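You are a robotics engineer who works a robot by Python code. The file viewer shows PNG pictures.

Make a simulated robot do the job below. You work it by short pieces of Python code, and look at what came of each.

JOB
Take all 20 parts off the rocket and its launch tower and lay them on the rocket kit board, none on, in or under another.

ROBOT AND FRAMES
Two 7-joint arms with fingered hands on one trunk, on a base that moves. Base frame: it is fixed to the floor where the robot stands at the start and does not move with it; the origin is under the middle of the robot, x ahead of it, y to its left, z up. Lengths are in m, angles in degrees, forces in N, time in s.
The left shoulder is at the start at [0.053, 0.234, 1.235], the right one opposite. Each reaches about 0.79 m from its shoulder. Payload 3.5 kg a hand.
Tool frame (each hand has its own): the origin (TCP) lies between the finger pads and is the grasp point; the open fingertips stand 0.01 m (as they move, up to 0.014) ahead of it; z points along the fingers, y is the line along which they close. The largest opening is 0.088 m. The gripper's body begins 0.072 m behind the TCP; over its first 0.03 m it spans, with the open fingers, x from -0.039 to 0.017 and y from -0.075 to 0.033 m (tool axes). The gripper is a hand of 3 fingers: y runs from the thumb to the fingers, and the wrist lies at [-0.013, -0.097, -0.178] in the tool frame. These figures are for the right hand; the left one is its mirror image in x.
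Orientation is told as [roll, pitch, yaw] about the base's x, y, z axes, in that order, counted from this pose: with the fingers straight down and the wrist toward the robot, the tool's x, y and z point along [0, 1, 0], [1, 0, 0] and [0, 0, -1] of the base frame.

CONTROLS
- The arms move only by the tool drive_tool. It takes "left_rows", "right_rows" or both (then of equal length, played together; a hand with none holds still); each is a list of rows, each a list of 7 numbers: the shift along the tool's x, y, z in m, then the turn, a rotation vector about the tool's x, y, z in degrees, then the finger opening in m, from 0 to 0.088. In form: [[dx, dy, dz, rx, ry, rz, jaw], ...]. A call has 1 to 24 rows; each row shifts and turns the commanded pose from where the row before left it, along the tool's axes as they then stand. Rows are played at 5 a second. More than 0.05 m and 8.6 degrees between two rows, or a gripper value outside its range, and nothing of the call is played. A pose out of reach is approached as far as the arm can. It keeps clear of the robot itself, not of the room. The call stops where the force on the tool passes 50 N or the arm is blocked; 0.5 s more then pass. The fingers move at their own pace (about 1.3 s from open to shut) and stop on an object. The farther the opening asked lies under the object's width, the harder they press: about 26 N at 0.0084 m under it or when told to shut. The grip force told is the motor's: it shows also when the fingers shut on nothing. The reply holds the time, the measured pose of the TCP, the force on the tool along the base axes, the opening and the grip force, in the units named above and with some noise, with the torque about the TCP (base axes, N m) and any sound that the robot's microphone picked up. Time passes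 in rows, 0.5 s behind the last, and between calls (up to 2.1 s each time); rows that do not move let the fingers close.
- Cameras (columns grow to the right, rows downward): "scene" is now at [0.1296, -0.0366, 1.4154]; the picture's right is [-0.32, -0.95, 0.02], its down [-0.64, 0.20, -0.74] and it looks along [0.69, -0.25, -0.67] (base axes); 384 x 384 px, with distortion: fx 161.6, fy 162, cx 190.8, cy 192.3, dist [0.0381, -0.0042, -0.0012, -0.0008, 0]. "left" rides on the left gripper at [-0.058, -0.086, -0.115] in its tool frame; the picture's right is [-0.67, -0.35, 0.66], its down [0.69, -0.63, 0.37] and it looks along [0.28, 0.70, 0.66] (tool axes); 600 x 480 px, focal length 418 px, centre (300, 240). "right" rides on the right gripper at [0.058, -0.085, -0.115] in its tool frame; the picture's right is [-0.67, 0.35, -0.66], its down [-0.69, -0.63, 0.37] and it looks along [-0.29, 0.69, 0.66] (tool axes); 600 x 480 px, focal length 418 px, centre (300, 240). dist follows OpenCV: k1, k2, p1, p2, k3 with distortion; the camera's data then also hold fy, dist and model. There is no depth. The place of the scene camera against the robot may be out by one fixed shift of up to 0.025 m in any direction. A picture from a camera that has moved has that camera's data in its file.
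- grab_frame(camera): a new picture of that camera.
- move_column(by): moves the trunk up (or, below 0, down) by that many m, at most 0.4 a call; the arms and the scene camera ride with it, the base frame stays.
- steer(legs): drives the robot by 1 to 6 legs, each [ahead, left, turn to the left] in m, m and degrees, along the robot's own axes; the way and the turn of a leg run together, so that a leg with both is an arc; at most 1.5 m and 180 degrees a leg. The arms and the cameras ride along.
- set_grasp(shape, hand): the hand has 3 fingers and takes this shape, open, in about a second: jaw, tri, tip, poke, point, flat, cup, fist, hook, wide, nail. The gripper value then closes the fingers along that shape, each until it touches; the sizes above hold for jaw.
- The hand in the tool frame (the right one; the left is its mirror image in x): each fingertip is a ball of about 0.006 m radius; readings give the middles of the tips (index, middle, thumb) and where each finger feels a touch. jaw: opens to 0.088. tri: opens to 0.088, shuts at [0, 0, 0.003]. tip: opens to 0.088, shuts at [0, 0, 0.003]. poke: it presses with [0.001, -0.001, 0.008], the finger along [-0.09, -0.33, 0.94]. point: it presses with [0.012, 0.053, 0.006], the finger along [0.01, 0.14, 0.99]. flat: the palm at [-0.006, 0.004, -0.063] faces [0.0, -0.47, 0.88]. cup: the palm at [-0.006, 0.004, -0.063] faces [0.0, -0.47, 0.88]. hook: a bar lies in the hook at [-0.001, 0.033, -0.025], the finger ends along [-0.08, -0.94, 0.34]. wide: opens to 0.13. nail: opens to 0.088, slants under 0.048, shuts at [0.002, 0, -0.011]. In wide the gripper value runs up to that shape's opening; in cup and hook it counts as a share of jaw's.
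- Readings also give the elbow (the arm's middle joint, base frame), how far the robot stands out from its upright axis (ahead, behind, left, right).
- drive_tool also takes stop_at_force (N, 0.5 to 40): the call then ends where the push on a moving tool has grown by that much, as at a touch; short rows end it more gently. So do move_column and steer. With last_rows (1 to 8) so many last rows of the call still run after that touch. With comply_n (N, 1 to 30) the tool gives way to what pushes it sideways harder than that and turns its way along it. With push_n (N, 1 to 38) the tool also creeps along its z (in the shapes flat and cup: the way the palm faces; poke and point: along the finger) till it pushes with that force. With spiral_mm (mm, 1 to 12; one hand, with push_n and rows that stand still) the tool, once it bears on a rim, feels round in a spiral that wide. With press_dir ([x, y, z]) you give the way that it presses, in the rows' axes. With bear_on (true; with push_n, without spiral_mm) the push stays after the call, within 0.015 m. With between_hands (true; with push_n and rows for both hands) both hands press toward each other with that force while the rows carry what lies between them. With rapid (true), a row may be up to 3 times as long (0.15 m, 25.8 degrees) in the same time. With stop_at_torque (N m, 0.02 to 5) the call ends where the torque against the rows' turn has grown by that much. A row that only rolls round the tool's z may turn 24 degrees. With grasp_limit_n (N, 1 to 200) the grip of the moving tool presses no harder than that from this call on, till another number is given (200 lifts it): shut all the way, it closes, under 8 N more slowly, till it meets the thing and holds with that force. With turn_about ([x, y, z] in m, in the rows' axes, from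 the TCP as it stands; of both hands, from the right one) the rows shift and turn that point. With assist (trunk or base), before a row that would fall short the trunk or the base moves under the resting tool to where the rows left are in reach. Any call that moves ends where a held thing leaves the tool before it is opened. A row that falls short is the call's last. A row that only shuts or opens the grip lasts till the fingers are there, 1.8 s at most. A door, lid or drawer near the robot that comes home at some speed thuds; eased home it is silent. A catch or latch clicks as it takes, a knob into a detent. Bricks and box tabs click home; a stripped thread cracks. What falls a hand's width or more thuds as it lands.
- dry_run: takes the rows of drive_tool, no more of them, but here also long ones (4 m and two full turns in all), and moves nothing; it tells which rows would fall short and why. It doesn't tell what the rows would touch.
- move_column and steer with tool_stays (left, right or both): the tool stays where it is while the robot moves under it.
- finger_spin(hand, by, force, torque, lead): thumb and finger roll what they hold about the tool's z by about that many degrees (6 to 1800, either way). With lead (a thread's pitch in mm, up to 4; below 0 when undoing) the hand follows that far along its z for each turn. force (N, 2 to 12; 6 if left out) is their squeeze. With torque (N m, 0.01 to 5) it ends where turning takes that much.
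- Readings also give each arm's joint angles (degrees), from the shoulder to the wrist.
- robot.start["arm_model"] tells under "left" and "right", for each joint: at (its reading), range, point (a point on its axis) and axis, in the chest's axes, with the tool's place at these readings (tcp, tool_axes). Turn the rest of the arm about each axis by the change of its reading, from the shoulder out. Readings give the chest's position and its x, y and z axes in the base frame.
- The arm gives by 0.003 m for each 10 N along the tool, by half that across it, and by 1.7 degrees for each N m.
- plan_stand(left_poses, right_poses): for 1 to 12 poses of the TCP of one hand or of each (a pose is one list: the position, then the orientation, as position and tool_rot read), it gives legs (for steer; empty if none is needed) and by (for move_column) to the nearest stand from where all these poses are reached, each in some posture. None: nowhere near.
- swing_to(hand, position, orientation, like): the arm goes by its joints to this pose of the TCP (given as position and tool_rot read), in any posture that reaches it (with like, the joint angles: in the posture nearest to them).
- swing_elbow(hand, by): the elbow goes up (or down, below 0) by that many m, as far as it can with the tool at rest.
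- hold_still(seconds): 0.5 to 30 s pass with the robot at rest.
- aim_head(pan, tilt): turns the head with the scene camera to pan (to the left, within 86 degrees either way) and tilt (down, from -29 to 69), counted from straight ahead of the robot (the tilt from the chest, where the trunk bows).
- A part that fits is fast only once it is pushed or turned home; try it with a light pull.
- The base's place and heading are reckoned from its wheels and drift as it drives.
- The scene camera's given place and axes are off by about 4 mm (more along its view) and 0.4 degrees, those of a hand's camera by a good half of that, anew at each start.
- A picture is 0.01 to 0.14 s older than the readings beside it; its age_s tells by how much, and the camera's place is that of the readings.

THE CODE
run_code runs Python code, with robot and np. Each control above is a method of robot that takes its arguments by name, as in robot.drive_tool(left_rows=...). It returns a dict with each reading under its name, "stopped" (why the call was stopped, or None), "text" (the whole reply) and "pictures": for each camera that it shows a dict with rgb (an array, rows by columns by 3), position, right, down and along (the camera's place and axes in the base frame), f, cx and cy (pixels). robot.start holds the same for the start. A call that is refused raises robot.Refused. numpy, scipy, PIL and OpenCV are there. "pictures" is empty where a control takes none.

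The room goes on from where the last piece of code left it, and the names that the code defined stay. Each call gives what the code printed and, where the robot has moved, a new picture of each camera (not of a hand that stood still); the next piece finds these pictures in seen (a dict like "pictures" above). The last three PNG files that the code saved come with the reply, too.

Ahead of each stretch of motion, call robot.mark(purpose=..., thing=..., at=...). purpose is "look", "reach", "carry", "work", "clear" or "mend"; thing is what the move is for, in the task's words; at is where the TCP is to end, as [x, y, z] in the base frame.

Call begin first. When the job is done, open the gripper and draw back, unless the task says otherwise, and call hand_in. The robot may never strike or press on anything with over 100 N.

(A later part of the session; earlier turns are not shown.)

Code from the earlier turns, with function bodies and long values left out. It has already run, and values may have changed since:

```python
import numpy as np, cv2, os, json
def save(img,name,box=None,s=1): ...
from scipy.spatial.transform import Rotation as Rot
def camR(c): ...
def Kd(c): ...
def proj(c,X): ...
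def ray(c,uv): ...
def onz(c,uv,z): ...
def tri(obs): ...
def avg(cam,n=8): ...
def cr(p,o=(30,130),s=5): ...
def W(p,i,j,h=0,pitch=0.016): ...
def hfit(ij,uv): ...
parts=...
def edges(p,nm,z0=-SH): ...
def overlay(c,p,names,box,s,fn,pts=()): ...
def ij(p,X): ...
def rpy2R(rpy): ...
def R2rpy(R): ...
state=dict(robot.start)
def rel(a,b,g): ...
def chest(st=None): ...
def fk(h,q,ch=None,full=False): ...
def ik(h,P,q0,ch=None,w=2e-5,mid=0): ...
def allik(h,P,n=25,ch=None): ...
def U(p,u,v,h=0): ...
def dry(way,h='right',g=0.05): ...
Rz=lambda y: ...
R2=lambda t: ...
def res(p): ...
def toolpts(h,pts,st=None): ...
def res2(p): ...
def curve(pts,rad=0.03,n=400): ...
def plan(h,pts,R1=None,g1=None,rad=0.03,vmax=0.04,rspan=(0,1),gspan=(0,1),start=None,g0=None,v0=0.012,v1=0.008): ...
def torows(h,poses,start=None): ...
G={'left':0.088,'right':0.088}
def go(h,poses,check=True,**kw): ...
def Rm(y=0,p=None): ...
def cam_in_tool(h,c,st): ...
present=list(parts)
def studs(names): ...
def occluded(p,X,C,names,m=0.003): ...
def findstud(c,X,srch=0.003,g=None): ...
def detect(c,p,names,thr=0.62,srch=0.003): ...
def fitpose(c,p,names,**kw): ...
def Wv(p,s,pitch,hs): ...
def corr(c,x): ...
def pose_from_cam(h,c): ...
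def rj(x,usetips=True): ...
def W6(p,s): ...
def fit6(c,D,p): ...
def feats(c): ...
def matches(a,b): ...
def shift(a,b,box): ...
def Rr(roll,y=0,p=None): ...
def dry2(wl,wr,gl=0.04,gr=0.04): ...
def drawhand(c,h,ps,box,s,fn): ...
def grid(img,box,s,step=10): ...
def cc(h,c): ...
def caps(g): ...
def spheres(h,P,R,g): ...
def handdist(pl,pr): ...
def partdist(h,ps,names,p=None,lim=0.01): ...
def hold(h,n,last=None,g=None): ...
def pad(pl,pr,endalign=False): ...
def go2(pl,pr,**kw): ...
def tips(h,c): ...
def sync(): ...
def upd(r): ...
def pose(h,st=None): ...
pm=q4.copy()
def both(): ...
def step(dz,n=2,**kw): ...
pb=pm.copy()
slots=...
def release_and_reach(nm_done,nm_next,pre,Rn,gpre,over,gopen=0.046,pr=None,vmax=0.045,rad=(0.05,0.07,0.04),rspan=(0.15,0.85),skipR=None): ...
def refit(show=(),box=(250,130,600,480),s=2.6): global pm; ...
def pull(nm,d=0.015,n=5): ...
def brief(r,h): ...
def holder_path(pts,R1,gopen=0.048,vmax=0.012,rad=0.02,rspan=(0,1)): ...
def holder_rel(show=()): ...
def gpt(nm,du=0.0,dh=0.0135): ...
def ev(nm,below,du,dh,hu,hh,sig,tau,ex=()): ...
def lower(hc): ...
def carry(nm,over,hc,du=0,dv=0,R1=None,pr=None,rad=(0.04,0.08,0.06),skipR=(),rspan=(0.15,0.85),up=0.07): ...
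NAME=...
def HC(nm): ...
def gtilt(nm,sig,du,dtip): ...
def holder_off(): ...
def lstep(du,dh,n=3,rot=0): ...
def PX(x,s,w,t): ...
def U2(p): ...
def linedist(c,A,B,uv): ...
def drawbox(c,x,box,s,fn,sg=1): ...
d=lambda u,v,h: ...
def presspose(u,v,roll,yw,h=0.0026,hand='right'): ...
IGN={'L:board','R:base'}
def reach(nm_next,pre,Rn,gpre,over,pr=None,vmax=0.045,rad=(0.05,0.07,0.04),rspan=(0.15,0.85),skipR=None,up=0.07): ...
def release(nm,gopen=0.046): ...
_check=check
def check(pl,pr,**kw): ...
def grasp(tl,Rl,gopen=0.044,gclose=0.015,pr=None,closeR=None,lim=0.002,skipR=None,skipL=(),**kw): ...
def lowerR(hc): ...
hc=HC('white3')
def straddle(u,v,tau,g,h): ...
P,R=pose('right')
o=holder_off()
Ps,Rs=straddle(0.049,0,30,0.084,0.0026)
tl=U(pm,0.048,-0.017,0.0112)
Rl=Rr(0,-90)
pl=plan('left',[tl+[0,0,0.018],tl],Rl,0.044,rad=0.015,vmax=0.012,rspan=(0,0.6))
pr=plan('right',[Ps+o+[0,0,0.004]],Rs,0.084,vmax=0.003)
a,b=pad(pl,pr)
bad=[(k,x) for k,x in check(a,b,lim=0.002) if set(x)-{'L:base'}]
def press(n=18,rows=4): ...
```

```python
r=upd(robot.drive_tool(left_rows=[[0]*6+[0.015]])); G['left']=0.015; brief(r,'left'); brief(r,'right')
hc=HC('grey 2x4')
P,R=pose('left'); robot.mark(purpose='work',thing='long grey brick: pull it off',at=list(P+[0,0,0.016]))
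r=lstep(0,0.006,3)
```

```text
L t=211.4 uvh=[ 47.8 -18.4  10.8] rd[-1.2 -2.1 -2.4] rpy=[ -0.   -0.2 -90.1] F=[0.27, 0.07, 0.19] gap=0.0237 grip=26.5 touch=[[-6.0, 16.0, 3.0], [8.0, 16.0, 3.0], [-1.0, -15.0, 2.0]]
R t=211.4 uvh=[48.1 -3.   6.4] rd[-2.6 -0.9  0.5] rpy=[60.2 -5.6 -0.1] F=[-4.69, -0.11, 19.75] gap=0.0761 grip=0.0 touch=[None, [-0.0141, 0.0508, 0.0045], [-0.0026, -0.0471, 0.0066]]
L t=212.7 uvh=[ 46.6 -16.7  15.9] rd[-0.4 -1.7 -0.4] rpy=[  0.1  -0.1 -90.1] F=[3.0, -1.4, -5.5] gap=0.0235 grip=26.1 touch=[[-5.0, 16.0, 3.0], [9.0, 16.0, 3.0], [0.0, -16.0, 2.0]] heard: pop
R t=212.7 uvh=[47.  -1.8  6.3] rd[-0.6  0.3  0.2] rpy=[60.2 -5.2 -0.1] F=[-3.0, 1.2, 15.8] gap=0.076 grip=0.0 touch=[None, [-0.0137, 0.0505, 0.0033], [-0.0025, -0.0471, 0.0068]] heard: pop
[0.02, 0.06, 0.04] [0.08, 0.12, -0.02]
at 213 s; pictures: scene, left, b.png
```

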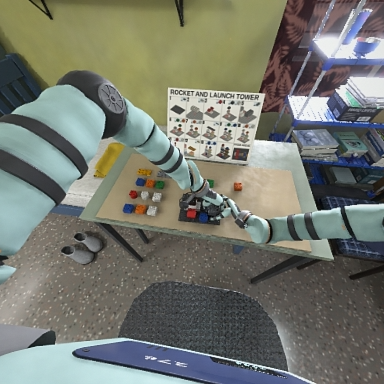

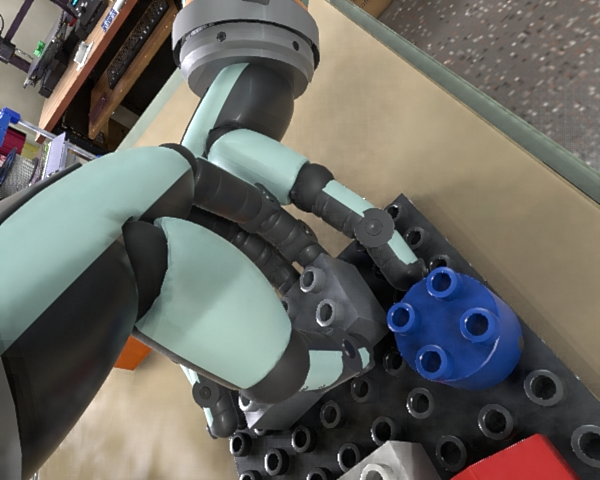

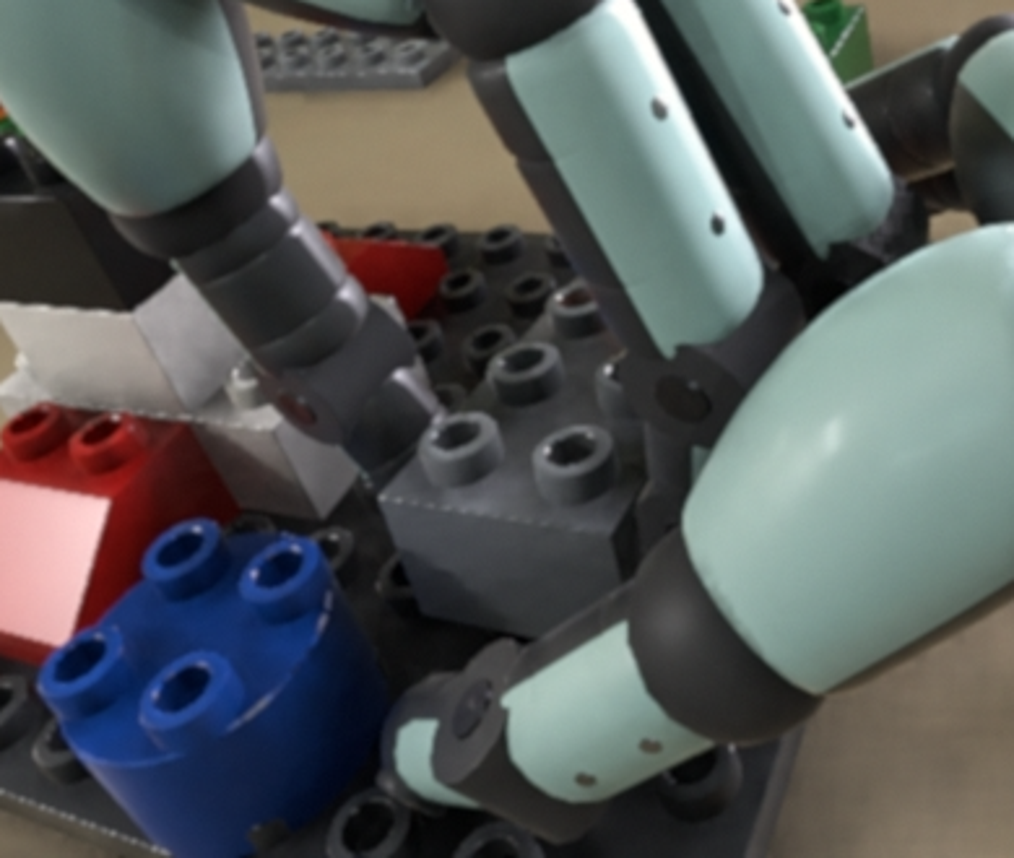

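```python
import inspect
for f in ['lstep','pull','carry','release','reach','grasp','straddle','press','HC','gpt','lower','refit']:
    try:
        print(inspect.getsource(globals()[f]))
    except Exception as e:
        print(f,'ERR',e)
print(slots, present)
for c in ['left','right','scene']:
    save(avg(c,3),c+'.png')
```

```text
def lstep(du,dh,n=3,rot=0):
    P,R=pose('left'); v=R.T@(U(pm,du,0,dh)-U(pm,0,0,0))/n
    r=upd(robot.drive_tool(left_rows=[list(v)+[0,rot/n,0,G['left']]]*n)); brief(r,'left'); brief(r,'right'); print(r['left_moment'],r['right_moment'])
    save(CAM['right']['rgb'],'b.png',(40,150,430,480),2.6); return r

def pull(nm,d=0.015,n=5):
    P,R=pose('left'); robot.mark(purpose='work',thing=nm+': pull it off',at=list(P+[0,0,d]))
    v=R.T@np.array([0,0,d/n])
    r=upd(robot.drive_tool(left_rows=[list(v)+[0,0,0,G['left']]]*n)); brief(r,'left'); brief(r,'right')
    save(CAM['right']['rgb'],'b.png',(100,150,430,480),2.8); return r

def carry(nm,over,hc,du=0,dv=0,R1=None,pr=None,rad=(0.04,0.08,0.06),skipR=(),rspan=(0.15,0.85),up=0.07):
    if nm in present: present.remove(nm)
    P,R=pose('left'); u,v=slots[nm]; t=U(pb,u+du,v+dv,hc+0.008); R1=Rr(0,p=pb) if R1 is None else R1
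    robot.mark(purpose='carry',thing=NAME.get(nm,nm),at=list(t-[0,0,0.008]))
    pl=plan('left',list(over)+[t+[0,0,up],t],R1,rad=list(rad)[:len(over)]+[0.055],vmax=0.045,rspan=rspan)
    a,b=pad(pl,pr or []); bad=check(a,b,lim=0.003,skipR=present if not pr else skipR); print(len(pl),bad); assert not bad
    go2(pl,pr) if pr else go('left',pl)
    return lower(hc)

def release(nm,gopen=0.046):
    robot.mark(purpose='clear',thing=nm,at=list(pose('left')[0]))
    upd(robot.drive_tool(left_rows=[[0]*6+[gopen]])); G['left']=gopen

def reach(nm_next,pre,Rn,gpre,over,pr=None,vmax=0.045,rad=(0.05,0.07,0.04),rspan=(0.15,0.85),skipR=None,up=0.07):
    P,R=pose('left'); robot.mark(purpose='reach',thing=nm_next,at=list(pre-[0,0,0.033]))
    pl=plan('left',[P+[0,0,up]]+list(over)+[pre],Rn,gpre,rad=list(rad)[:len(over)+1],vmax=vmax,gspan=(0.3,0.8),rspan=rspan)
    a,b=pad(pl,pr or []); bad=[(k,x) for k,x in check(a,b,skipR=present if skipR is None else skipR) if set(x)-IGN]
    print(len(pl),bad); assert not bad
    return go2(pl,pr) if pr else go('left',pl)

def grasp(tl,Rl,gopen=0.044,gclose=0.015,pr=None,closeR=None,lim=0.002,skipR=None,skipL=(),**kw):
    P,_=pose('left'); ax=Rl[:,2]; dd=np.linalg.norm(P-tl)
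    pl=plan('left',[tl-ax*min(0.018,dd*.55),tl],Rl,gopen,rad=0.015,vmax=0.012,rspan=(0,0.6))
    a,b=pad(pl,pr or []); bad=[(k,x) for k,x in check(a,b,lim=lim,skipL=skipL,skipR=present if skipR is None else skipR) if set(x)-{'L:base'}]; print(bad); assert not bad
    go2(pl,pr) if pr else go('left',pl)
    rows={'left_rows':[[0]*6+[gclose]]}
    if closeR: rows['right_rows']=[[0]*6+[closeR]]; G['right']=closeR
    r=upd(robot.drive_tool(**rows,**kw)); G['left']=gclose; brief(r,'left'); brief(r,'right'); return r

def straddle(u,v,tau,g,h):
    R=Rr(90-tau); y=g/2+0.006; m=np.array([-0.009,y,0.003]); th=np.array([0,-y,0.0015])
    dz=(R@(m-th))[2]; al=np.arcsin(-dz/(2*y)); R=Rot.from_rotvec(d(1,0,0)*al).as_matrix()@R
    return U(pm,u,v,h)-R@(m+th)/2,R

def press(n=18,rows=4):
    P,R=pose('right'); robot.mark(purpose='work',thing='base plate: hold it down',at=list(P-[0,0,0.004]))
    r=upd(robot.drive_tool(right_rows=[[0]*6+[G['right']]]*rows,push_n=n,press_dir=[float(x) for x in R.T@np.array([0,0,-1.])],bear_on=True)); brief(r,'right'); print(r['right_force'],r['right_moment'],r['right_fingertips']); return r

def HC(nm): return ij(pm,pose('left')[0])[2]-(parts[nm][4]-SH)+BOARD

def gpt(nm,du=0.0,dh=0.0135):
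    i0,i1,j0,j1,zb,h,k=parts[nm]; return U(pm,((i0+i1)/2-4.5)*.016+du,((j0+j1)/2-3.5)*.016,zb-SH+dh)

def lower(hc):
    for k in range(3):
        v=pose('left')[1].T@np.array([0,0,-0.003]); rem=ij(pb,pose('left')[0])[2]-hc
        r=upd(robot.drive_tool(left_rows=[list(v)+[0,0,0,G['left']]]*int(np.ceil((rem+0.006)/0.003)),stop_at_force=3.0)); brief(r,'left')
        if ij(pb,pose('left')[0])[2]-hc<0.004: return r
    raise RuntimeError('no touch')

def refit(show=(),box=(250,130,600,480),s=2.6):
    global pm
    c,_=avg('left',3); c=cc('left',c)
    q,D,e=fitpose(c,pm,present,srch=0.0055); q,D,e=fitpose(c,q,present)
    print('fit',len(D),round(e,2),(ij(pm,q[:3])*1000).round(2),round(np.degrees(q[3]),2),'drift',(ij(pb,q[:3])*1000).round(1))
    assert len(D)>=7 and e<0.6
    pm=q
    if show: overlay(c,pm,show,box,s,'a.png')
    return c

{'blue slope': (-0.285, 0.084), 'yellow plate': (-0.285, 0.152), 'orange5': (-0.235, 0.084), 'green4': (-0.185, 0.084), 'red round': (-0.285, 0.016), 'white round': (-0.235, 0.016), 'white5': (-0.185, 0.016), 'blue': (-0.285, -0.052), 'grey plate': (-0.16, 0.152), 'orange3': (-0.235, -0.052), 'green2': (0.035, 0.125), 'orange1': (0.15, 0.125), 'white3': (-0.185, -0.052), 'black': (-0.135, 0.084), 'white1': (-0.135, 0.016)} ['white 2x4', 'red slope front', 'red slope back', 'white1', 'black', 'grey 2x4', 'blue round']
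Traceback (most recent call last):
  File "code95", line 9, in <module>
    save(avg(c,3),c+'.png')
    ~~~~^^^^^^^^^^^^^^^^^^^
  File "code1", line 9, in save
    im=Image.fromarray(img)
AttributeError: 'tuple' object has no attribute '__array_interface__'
at 215 s; pictures: none, as the robot has not moved
```

```python
for c in ['left','right','scene']:
    im=avg(c,3)[0]
    save(im['rgb'],c+'.png',None,1.7 if c!='scene' else 2.5)
print(parts, G, hc)
```

```text
{'white 2x4': (1, 4, 3, 4, 0, 0.0192, 'b'), 'red slope front': (2, 3, 1, 2, 0, 0.0192, 's-j'), 'red slope back': (2, 3, 5, 6, 0, 0.0192, 's+j'), 'white1': (2, 3, 3, 4, 0.0192, 0.0192, 'b'), 'black': (2, 3, 3, 4, 0.0384, 0.0192, 'b'), 'white3': (2, 3, 3, 4, 0.0576, 0.0192, 'b'), 'grey plate': (2, 9, 3, 4, 0.0768, 0.0064, 'b'), 'blue': (2, 3, 3, 4, 0.0832, 0.0192, 'b'), 'white5': (2, 3, 3, 4, 0.10239999999999999, 0.0192, 'b'), 'white round': (2, 3, 3, 4, 0.1216, 0.0192, 'r'), 'red round': (2, 3, 3, 4, 0.14079999999999998, 0.0192, 'r'), 'grey 2x4': (7, 8, 2, 5, 0, 0.0192, 'b'), 'orange1': (7, 8, 3, 4, 0.0192, 0.0192, 'b'), 'green2': (7, 8, 3, 4, 0.0384, 0.0192, 'b'), 'orange3': (7, 8, 3, 4, 0.0576, 0.0192, 'b'), 'green4': (7, 8, 3, 4, 0.0832, 0.0192, 'b'), 'orange5': (7, 8, 3, 4, 0.10239999999999999, 0.0192, 'b'), 'yellow plate': (6, 9, 3, 4, 0.1216, 0.0064, 'b'), 'blue slope': (7, 8, 3, 4, 0.128, 0.0192, 's+i'), 'blue round': (5, 6, 0, 1, 0, 0.0192, 'r')} {'left': 0.015, 'right': 0.084} 0.004190550248542141
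at 215 s; pictures: left.png, right.png, scene.png
```

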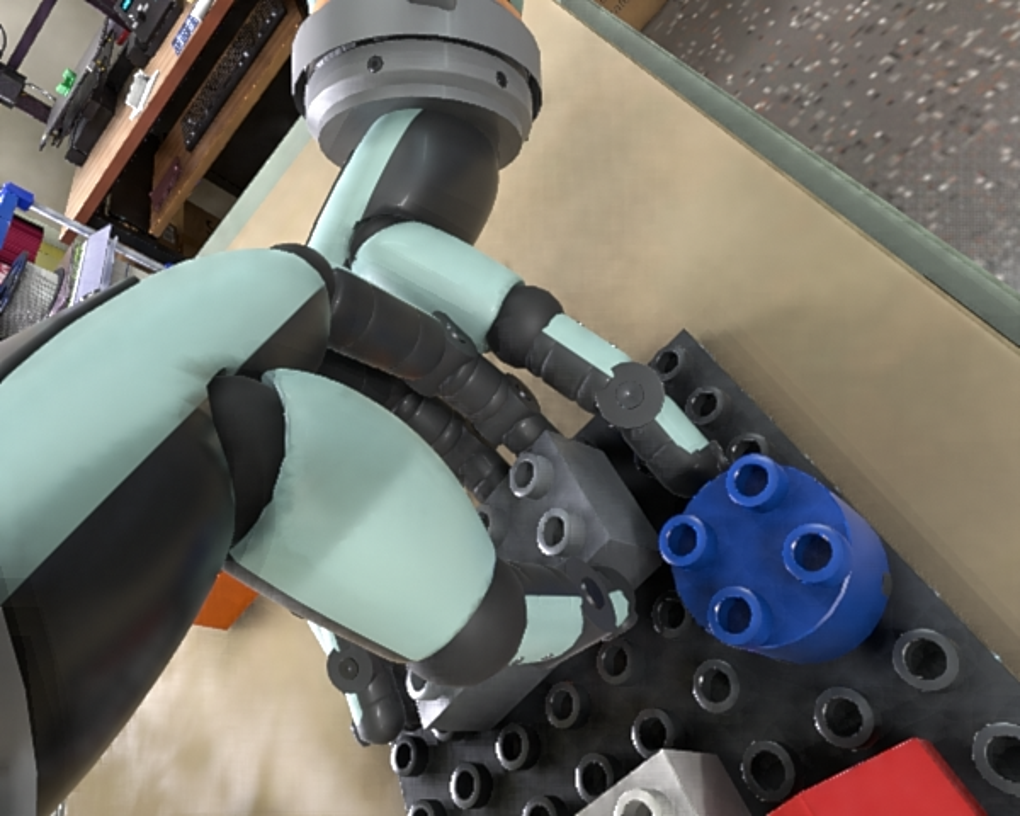

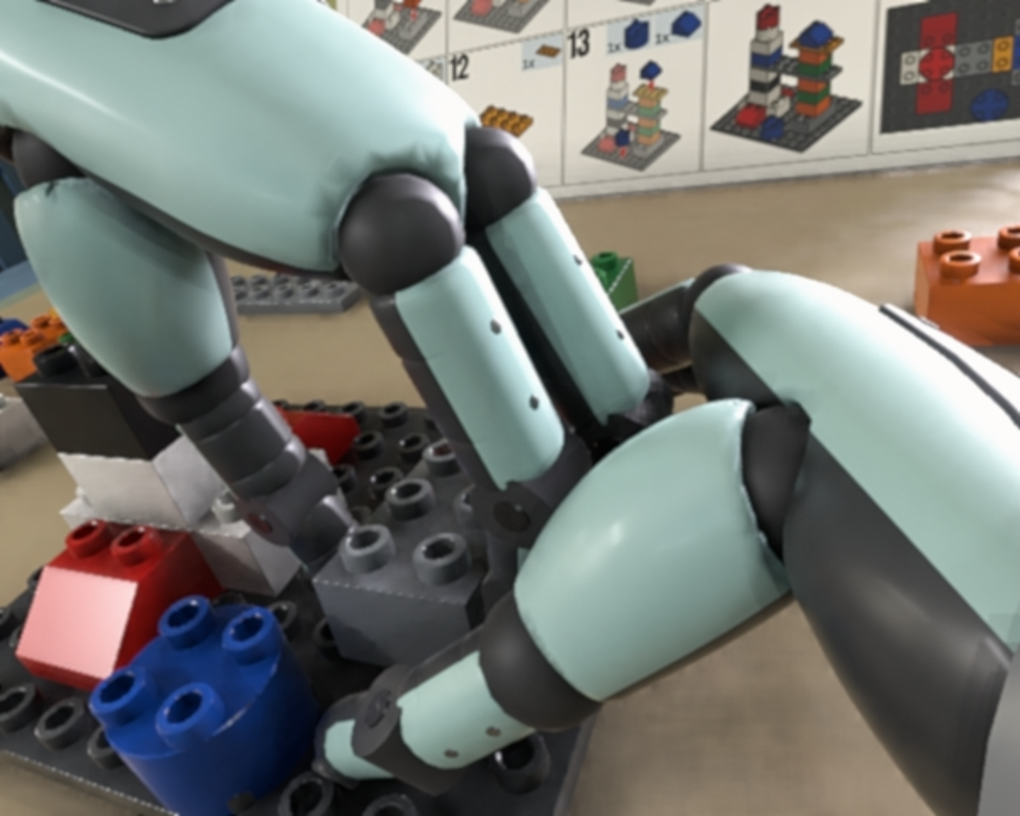

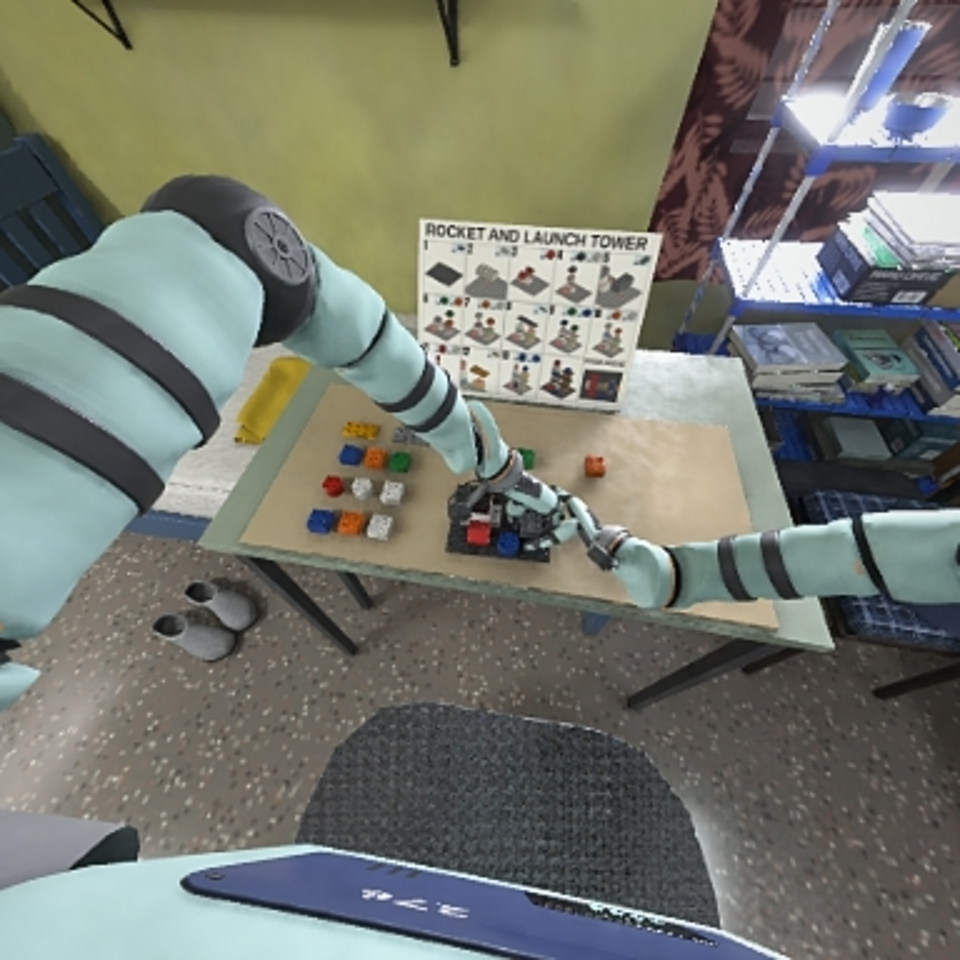

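```python
robot.mark(purpose='work',thing='grey 2x4 brick: pull it off',at=list(pose('left')[0]+[0,0,0.010]))
r=lstep(0,0.010,4)
```

```text
L t=216.4 uvh=[ 47.7 -18.4  26.9] rd[ 0.5 -2.9 -0.8] rpy=[  0.1  -0.2 -90.1] F=[-0.2, 0.0, -0.9] gap=0.0235 grip=25.9 touch=[[-6.0, 15.0, 4.0], [9.0, 16.0, 3.0], [-1.0, -15.0, 2.0]]
R t=216.4 uvh=[49.9 -3.1  6.6] rd[-2.4  0.2 -1.2] rpy=[60.1 -5.7  0. ] F=[0.3, -0.3, 13.5] gap=0.0786 grip=0.0 touch=[[3.0, 36.0, -20.0], [-12.0, 50.0, 6.0], [-1.0, -46.0, 6.0]]
[0.0, 0.0, -0.01] [-0.01, -0.11, 0.06]
at 216 s; pictures: scene, left, b.png
```

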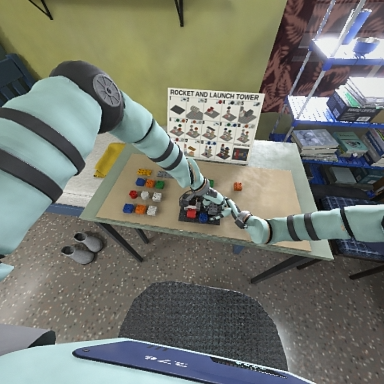

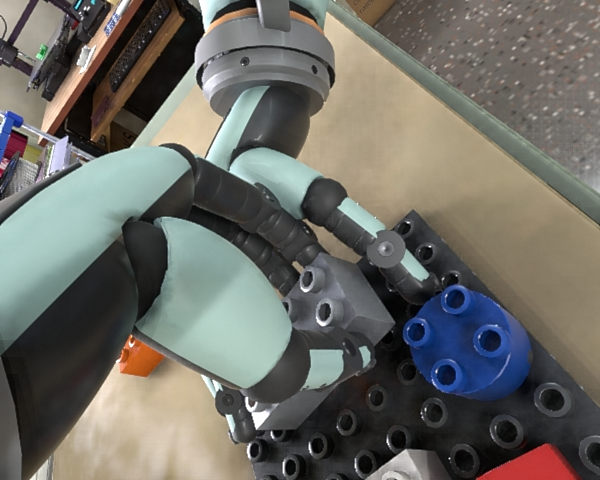

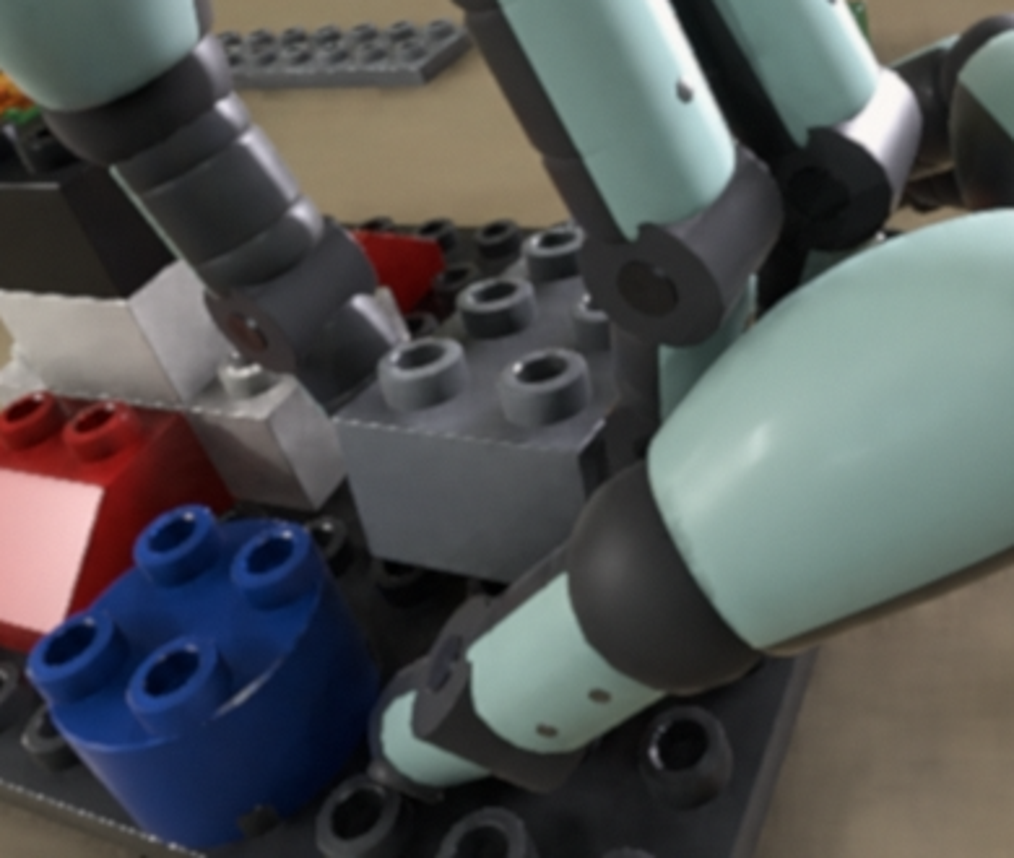

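```python
slots['grey 2x4']=(-0.04,0.125); NAME['grey 2x4']='grey 2x4 brick'
P,R=pose('left')
print(hc)
r=carry('grey 2x4',[U(pm,0.044,-0.012,0.105)],hc,du=0.017,rad=(0.05,),rspan=(0.18,0.85),up=0.085)
save(avg('left',2)[0]['rgb'],'a.png',None,1.6)
```

```text
0.004190550248542141
17 []
L t=220.3 uvh=[-22.9 131.7  10. ] rd[ 0.   0.1 -0.1] rpy=[ 0.   0.2 -1.9] F=[0.1, 0.0, 0.6] gap=0.0235 grip=25.9 touch=[[-6.0, 17.0, 3.0], [8.0, 16.0, 3.0], [-0.0, -16.0, 2.0]]
L t=221.7 uvh=[-23.  131.7   6. ] rd[ 0.4 -1.6 -1.6] rpy=[ 0.1  0.2 -1.9] F=[-0.5, -0.5, 1.0] gap=0.0235 grip=25.8 touch=[[-6.0, 15.0, 3.0], [8.0, 16.0, 3.0], [-1.0, -16.0, 3.0]] stopped in row 4 (left hand): the force on the tool changed by as much
at 222 s; pictures: scene, left, a.png
```

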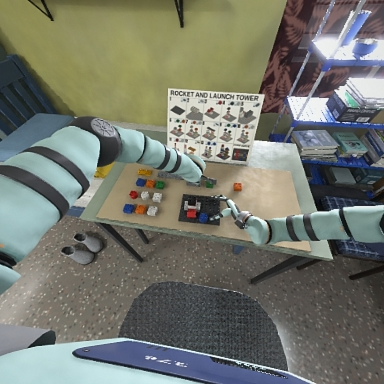

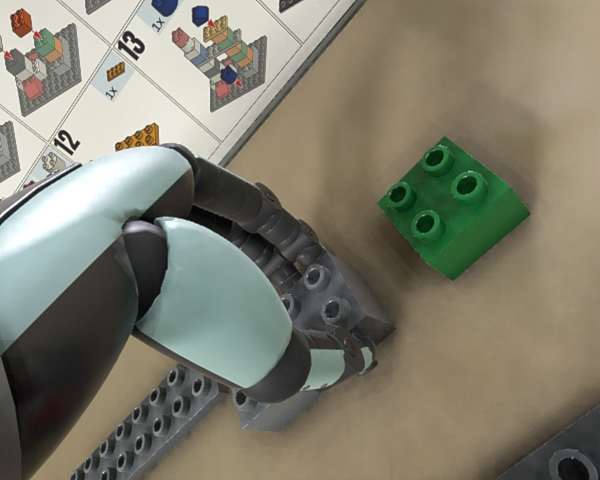

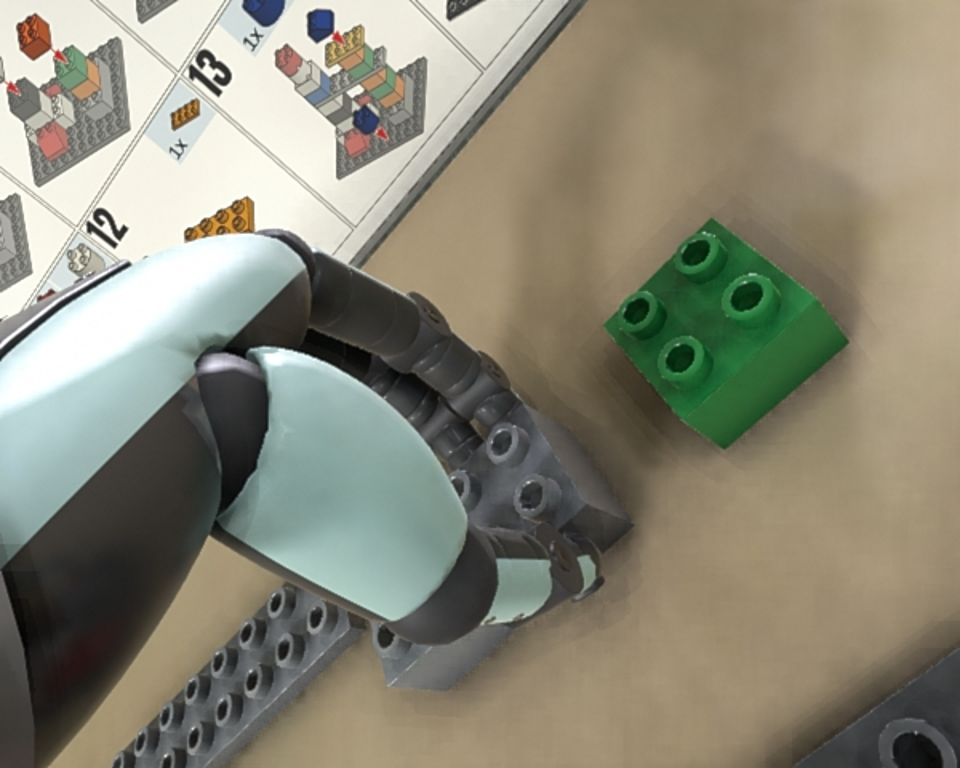

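```python
print(IGN)
PR,RR=pose('right')
for yaw in (0,-10,-20,-30,-45):
  for g in (0.044,):
    Rl=Rr(0,yaw); tl=gpt('blue round',0,0.0145)
    bad=check([(tl,Rl,g)],[(PR,RR,G['right'])],lim=0.012,skipR=present)
    print(yaw,g,(ij(pm,tl)*1000).round(1),bad)
```

```text
{'R:base', 'L:board'}
0 0.044 [ 16.  -48.   11.1] [(0, {'L:white 2x4': ('fing', 0.3), 'L:black': ('fing', 11.6), 'L:blue round': ('thumb', 4.5), 'L:base': ('fing', 1.3), 'L:board': ('fing', 11.3), 'R:board': ('thumb', 2.1)})]
-10 0.044 [ 16.  -48.   11.1] [(0, {'L:white 2x4': ('fing', 5.1), 'L:blue round': ('fing', 3.9), 'L:base': ('fing', 1.3), 'L:board': ('fing', 11.3), 'R:board': ('thumb', 2.1)})]
-20 0.044 [ 16.  -48.   11.1] [(0, {'L:white 2x4': ('fing', 10.4), 'L:blue round': ('fing', 1.8), 'L:base': ('fing', 1.3), 'L:board': ('fing', 11.3), 'R:board': ('thumb', 2.1)})]
-30 0.044 [ 16.  -48.   11.1] [(0, {'L:blue round': ('fing', -0.6), 'L:base': ('fing', 1.3), 'L:board': ('fing', 11.3), 'R:board': ('thumb', 2.1)})]
-45 0.044 [ 16.  -48.   11.1] [(0, {'Lfing-Rthumb': 7.2, 'L:blue round': ('thumb', -2.1), 'L:base': ('fing', 1.3), 'L:board': ('fing', 11.3), 'R:board': ('thumb', 2.1)})]
at 222 s; pictures: none, as the robot has not moved
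```

```python
release('grey 2x4 brick')
Rl=Rr(0,-15); tl=gpt('blue round',0,0.015); NAME['blue round']='blue round brick'
r=reach('blue round brick',tl+[0,0,0.036],Rl,0.044,[U(pm,0.012,-0.04,0.11)],up=0.095,rad=(0.05,0.045))
c=refit(show=['blue round','white 2x4','red slope front'])
```

```text
11 [(0, {'R:board': ('thumb', 3.6)}), (1, {'R:board': ('thumb', 3.6)}), (2, {'R:board': ('thumb', 3.6)}), (3, {'R:board': ('thumb', 3.6)}), (4, {'R:board': ('thumb', 3.6)}), (5, {'R:board': ('thumb', 3.6)}), (6, {'R:board': ('thumb', 3.6)}), (7, {'R:board': ('thumb', 3.6)}), (8, {'R:board': ('thumb', 3.6)}), (9, {'R:board': ('thumb', 3.6)}), (10, {'R:board': ('thumb', 3.6)})]
Traceback (most recent call last):
  File "code100", line 3, in <module>
    r=reach('blue round brick',tl+[0,0,0.036],Rl,0.044,[U(pm,0.012,-0.04,0.11)],up=0.095,rad=(0.05,0.045))
  File "code82", line 7, in reach
    print(len(pl),bad); assert not bad
                               ^^^^^^^
AssertionError
at 223 s; pictures: scene, left
```

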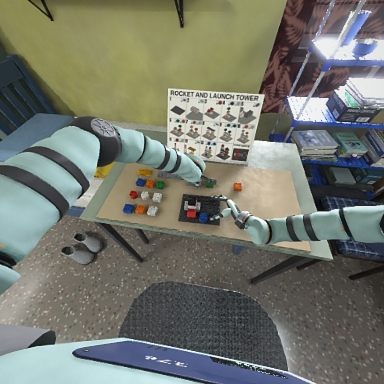

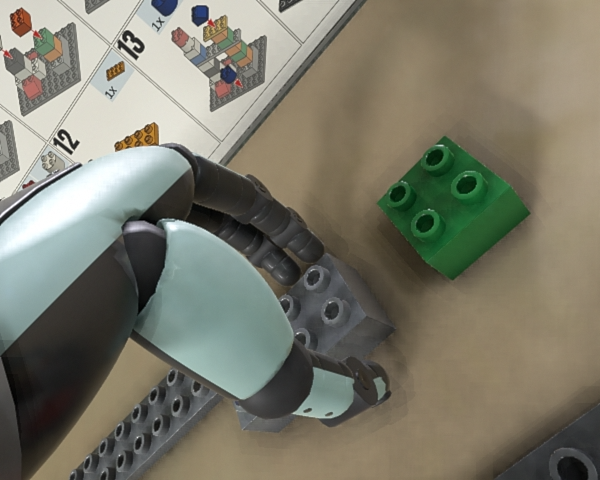

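```python
def check(pl,pr,**kw): return [(k,{n:v for n,v in x.items() if n not in('R:base',) and not(n=='R:board' and v[1]>1)}) for k,x in _check(pl,pr,**kw) if any(n!='R:base' and not(n=='R:board' and v[1]>1) for n,v in x.items())]
r=reach('blue round brick',tl+[0,0,0.036],Rl,0.044,[U(pm,0.012,-0.04,0.11)],up=0.095,rad=(0.05,0.045))
c=refit(show=['blue round','white 2x4','red slope front'])
```

```text
11 []
L t=226.0 uvh=[ 16.3 -47.6  45. ] rd[ 1.  -0.7 -0.2] rpy=[  0.4   0.1 -14.6] F=[-0.2, -0.2, 0.2] gap=0.0445 grip=0.0
fit 25 0.12 [-0.55 -0.31 -0.58] -13.89 drift [ 2.9 -6.7  0.9]
at 226 s; pictures: scene, left, a.png
```

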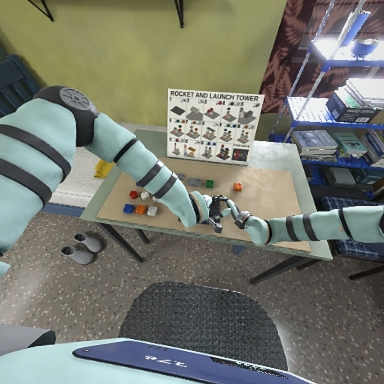

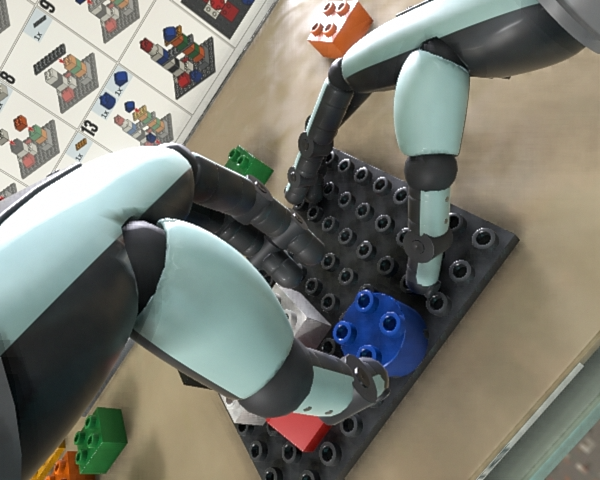

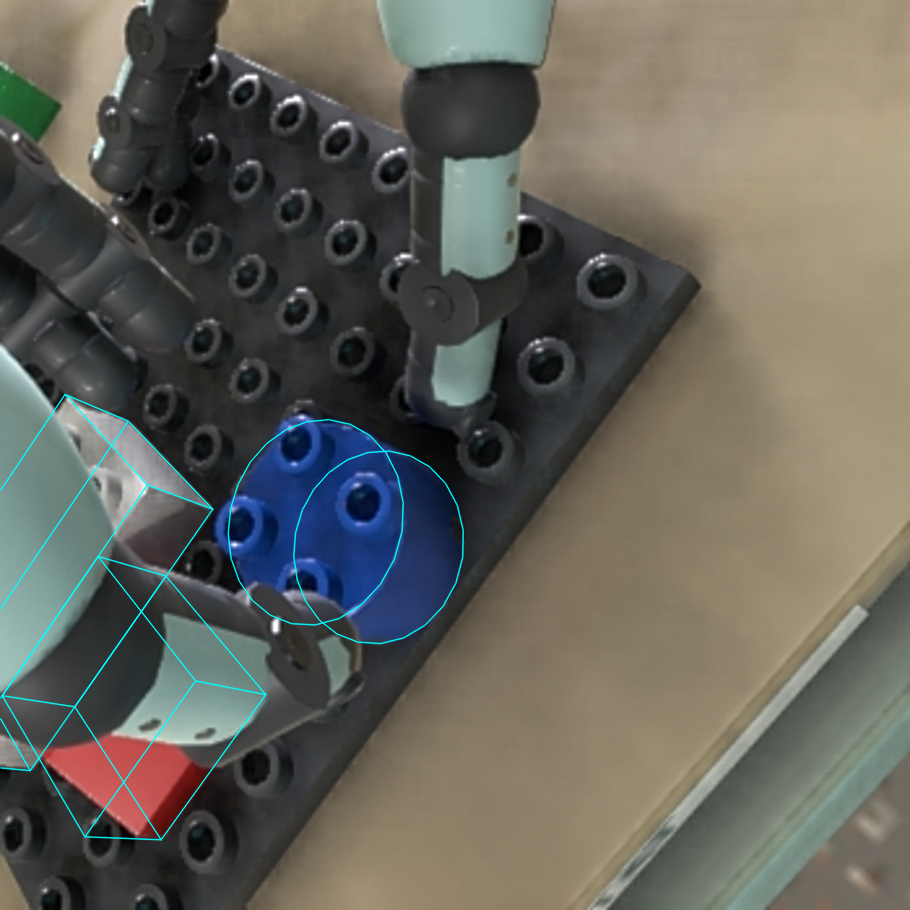

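```python
Rl=Rr(0,-15); tl=gpt('blue round',0.0008,0.015)
robot.mark(purpose='reach',thing='blue round brick',at=list(tl))
r=grasp(tl,Rl,0.044,0.015,skipL=['blue round'],lim=0.001)
hc=HC('blue round'); print(hc)
r=pull('blue round brick',0.015,5)
```

```text
[]
L t=227.2 uvh=[ 15.5 -47.8  10.4] rd[ 1.2 -1.2  0.2] rpy=[  0.   -0.2 -15. ] F=[0.3, 0.7, 0.2] gap=0.0445 grip=0.1
L t=228.5 uvh=[ 15.9 -48.   10.6] rd[ 1.2 -1.2  0.2] rpy=[ -0.   -0.2 -15. ] F=[-0.33, -0.38, 0.15] gap=0.0235 grip=18.4 touch=[[-4.0, 16.0, 3.0], [7.0, 15.0, 3.0], [1.0, -14.0, 2.0]]
R t=228.5 uvh=[49.7 -2.3  7. ] rd[-2.3 -0.4 -1.3] rpy=[60.2 -6.2 -0.1] F=[-2.88, -0.44, 17.39] gap=0.0811 grip=0.1 touch=[None, [-0.0122, 0.0509, 0.0081], [-0.0005, -0.0463, 0.0066]]
0.003995550119368635
L t=230.0 uvh=[ 16.4 -48.7  27.2] rd[-0.1 -1.4 -1.1] rpy=[ -0.   -0.1 -15.1] F=[-0.7, -0.6, 0.1] gap=0.0231 grip=18.0 touch=[[-4.0, 15.0, 3.0], [9.0, 15.0, 4.0], [1.0, -15.0, 2.0]] heard: pop
R t=230.0 uvh=[49.  -2.3  5.5] rd[-2.1  0.1 -0.2] rpy=[60.3 -6.3 -0. ] F=[-2.8, 0.6, 19.3] gap=0.0806 grip=0.0 touch=[None, [-0.0122, 0.0506, 0.0068], [0.0, -0.046, 0.0058]] heard: pop
at 230 s; pictures: scene, left, b.png
```

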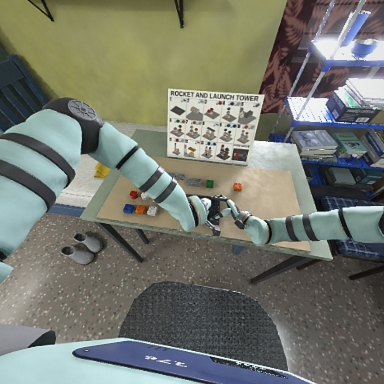

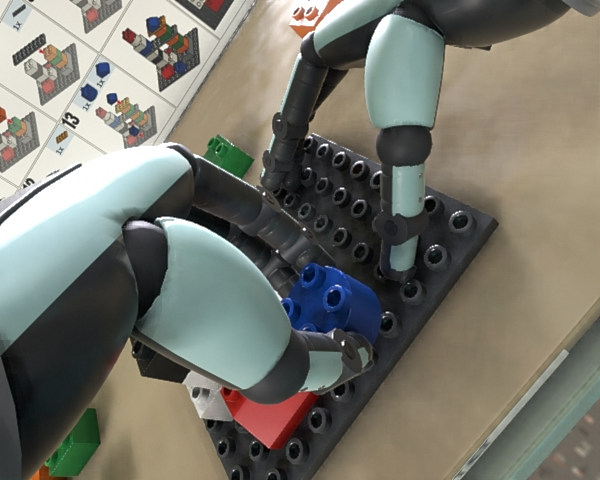

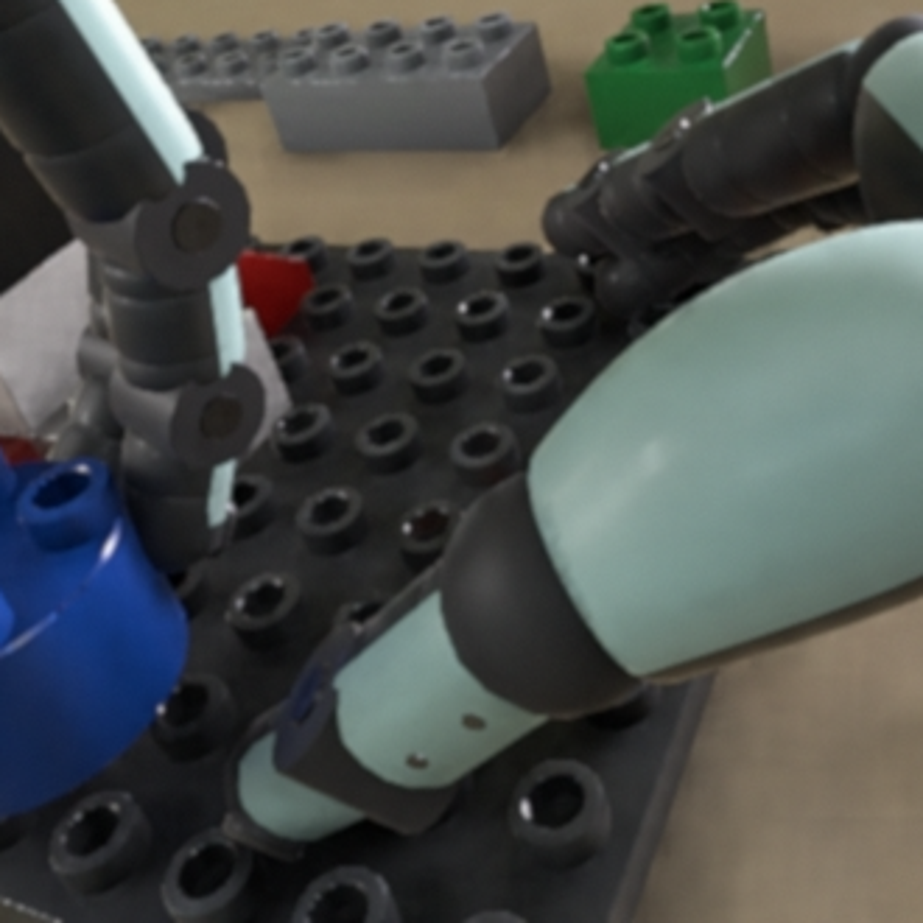

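```python
PR,RR=pose('right')
print([ (ij(pm,PR+RR@np.array(t))*1000).round(1) for t in ([-0.0122,0.0506,0.003],[0,-0.046,0.002])])
print(state['right_fingertips'])
def longrow(h,P1,R1):
    P,R=pose(h); return [list(R.T@(P1-P))+list(np.degrees(Rot.from_matrix(R.T@R1).as_rotvec()))+[0.03]]
for (u,v,y) in [(-0.04,0.195,0),(0.02,0.195,0),(0.093,0.125,0),(-0.125,0.016,-90),(-0.125,-0.052,-90),(0.16,0.0,0),(-0.13,0.215,0)]:
    print(u,v,y,robot.dry_run(left_rows=longrow('left',U(pb,u,v,0.004),Rr(0,y,pb)))['text'][:200])
Ps,Rs=straddle(0.016,0,30,0.084,0.003)
for nm,yaw,du,dv,h in [('black',0,-0.032,0,0.050),('white1',0,-0.032,0,0.031),('red slope front',-90,-0.032,-0.034,0.011),('red slope back',-90,-0.032,0.030,0.011),('white 2x4',0,-0.049,0,0.011)]:
    print(nm,handdist((U(pm,du,dv,h),Rr(0,yaw),0.044),(Ps,Rs,0.084)))
```

```text
[array([52.5, 49.3, -0.9]), array([ 47.2, -47.9,  -0.5])]
[[0.0055, 0.0474, 0.0028], [-0.0085, 0.0482, 0.0022], [0.0029, -0.0448, 0.002]]
-0.04 0.195 0 every row is in reach
left fingertips at the last pose, as now bent (base frame): [[0.8, -0.416, 0.819], [0.805, -0.401, 0.819], [0.766, -0.401, 0.82]]
0.02 0.195 0 left hand would fall short: row 1 (row 1: the arm is stretched; short by 0.01 m and 0.0 degrees; the last pose is in reach with the trunk moved by -0.1 m; with assist the robot looks for a place from 
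0.093 0.125 0 every row is in reach
left fingertips at the last pose, as now bent (base frame): [[0.696, -0.524, 0.82], [0.7, -0.51, 0.82], [0.662, -0.509, 0.821]]
-0.125 0.016 -90 every row is in reach
left fingertips at the last pose, as now bent (base frame): [[0.627, -0.29, 0.819], [0.641, -0.294, 0.819], [0.642, -0.256, 0.82]]
-0.125 -0.052 -90 every row is in reach
left fingertips at the last pose, as now bent (base frame): [[0.561, -0.271, 0.819], [0.576, -0.275, 0.819], [0.576, -0.237, 0.82]]
0.16 0.0 0 left hand would fall short: row 1 (row 1: the arm would meet the other arm; short by 0.017 m and 1.0 degrees; the last pose is in reach with the trunk moved by -0.05 m; with assist the robot looks for
-0.13 0.215 0 every row is in reach
left fingertips at the last pose, as now bent (base frame): [[0.845, -0.335, 0.819], [0.849, -0.321, 0.819], [0.811, -0.32, 0.82]]
black {}
white1 {}
red slope front {'Lfing-Rthumb': 6.5}
red slope back {'Lfing-Rfing': 1.7}
white 2x4 {}
at 230 s; pictures: scene
```

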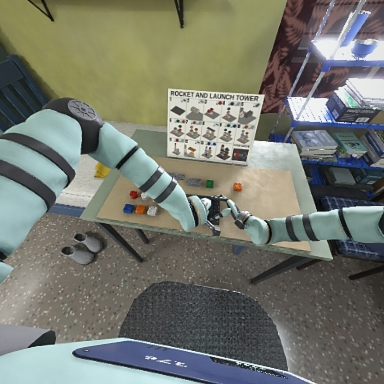

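```python
present.remove('blue round')
o=holder_off()
for g in (0.020,0.052):
  Ps,Rs=straddle(0.016,0,30,g,0.003)
  print(g,(ij(pm,Ps)*1000).round(1),R2rpy(Rs).round(1),partdist('right',(Ps,Rs,g),present,lim=0.015))
  for nm,yaw,du,dv,h in [('black',0,-0.032,0,0.050),('white1',0,-0.032,0,0.031),('red slope front',-90,-0.032,-0.034,0.011),('red slope back',-90,-0.032,0.030,0.011),('white 2x4',0,-0.049,0,0.011)]:
    print('  ',nm,handdist((U(pm,du,dv,h),Rr(0,yaw),0.044),(Ps,Rs,g)))
```

```text
R studs 27 off [ 1.  -0.3 -0.2] hand [48.  -2.   5.8]
0.02 [15.7 -1.3  7.8] [ 60.  -15.5 -13.9] {'white 2x4': ('fing', 3.8), 'base': ('thumb', -4.9), 'board': ('thumb', 5.1)}
   black {}
   white1 {}
   red slope front {'Lfing-Rthumb': 6.3}
   red slope back {'Lfing-Rfing': 4.1}
   white 2x4 {}
0.052 [15.7 -0.7  8. ] [ 60.   -7.7 -13.9] {'white 2x4': ('fing', 11.3), 'base': ('thumb', -4.8), 'board': ('thumb', 5.2)}
   black {}
   white1 {}
   red slope front {'Lfing-Rthumb': 5.6}
   red slope back {'Lfing-Rfing': 0.9}
   white 2x4 {}
at 230 s; pictures: none, as the robot has not moved
```

```python
slots.update({'blue round':(-0.135,0.084),'black':(-0.04,0.195),'white1':(-0.13,0.215),'red slope front':(-0.125,-0.052),'red slope back':(-0.125,0.016)})
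Ps,Rs=straddle(0.016,0,30,0.084,0.0075); Ps=Ps+o
PR,RR=pose('right')
pr=[(PR,RR,0.084)]*3+plan('right',[PR+[0,0,0.016],Ps+[0,0,0.008],Ps],Rs,0.084,vmax=0.012,rad=0.012)
print(len(pr),[(ij(pm,p[0])*1000).round(0).tolist() for p in pr])
P,R=pose('left')
r=carry('blue round',[U(pm,0.008,-0.045,0.105)],hc,pr=pr,rad=(0.05,),up=0.085,skipR=present)
save(avg('left',2)[0]['rgb'],'a.png',None,1.6)
```

```text
8 [[49.0, -2.0, 6.0], [49.0, -2.0, 6.0], [49.0, -2.0, 6.0], [48.0, -2.0, 15.0], [40.0, -2.0, 21.0], [30.0, -1.0, 21.0], [20.0, -1.0, 18.0], [17.0, -1.0, 12.0]]
11 []
L t=233.3 uvh=[-133.9   96.7   10.4] rd[ 1.  -1.2  0.6] rpy=[-0.   0.1 -2.4] F=[-0.2, -1.1, -0.2] gap=0.023 grip=16.8 touch=[[-4.0, 15.0, 3.0], [8.0, 15.0, 3.0], [2.0, -15.0, 2.0]]
R t=233.3 uvh=[15.8  0.9  7.6] rd[-1.7 -0.6 -0.9] rpy=[59.6 -4.2 -0.2] F=[1.1, -0.9, 7.1] gap=0.0787 grip=0.0 touch=[None, [-0.011, 0.05, 0.0082], [-0.0038, -0.0535, -0.0001]]
L t=234.6 uvh=[-133.7   95.9    5.5] rd[ 1.   0.  -1.1] rpy=[-0.   0.2 -2.4] F=[-1.1, 0.4, 0.9] gap=0.0227 grip=22.5 touch=[[-4.0, 15.0, 3.0], [8.0, 15.0, 2.0], [2.0, -14.0, 1.0]] stopped in row 4 (left hand): the force on the tool changed by as much
at 235 s; pictures: scene, right, left, a.png
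```

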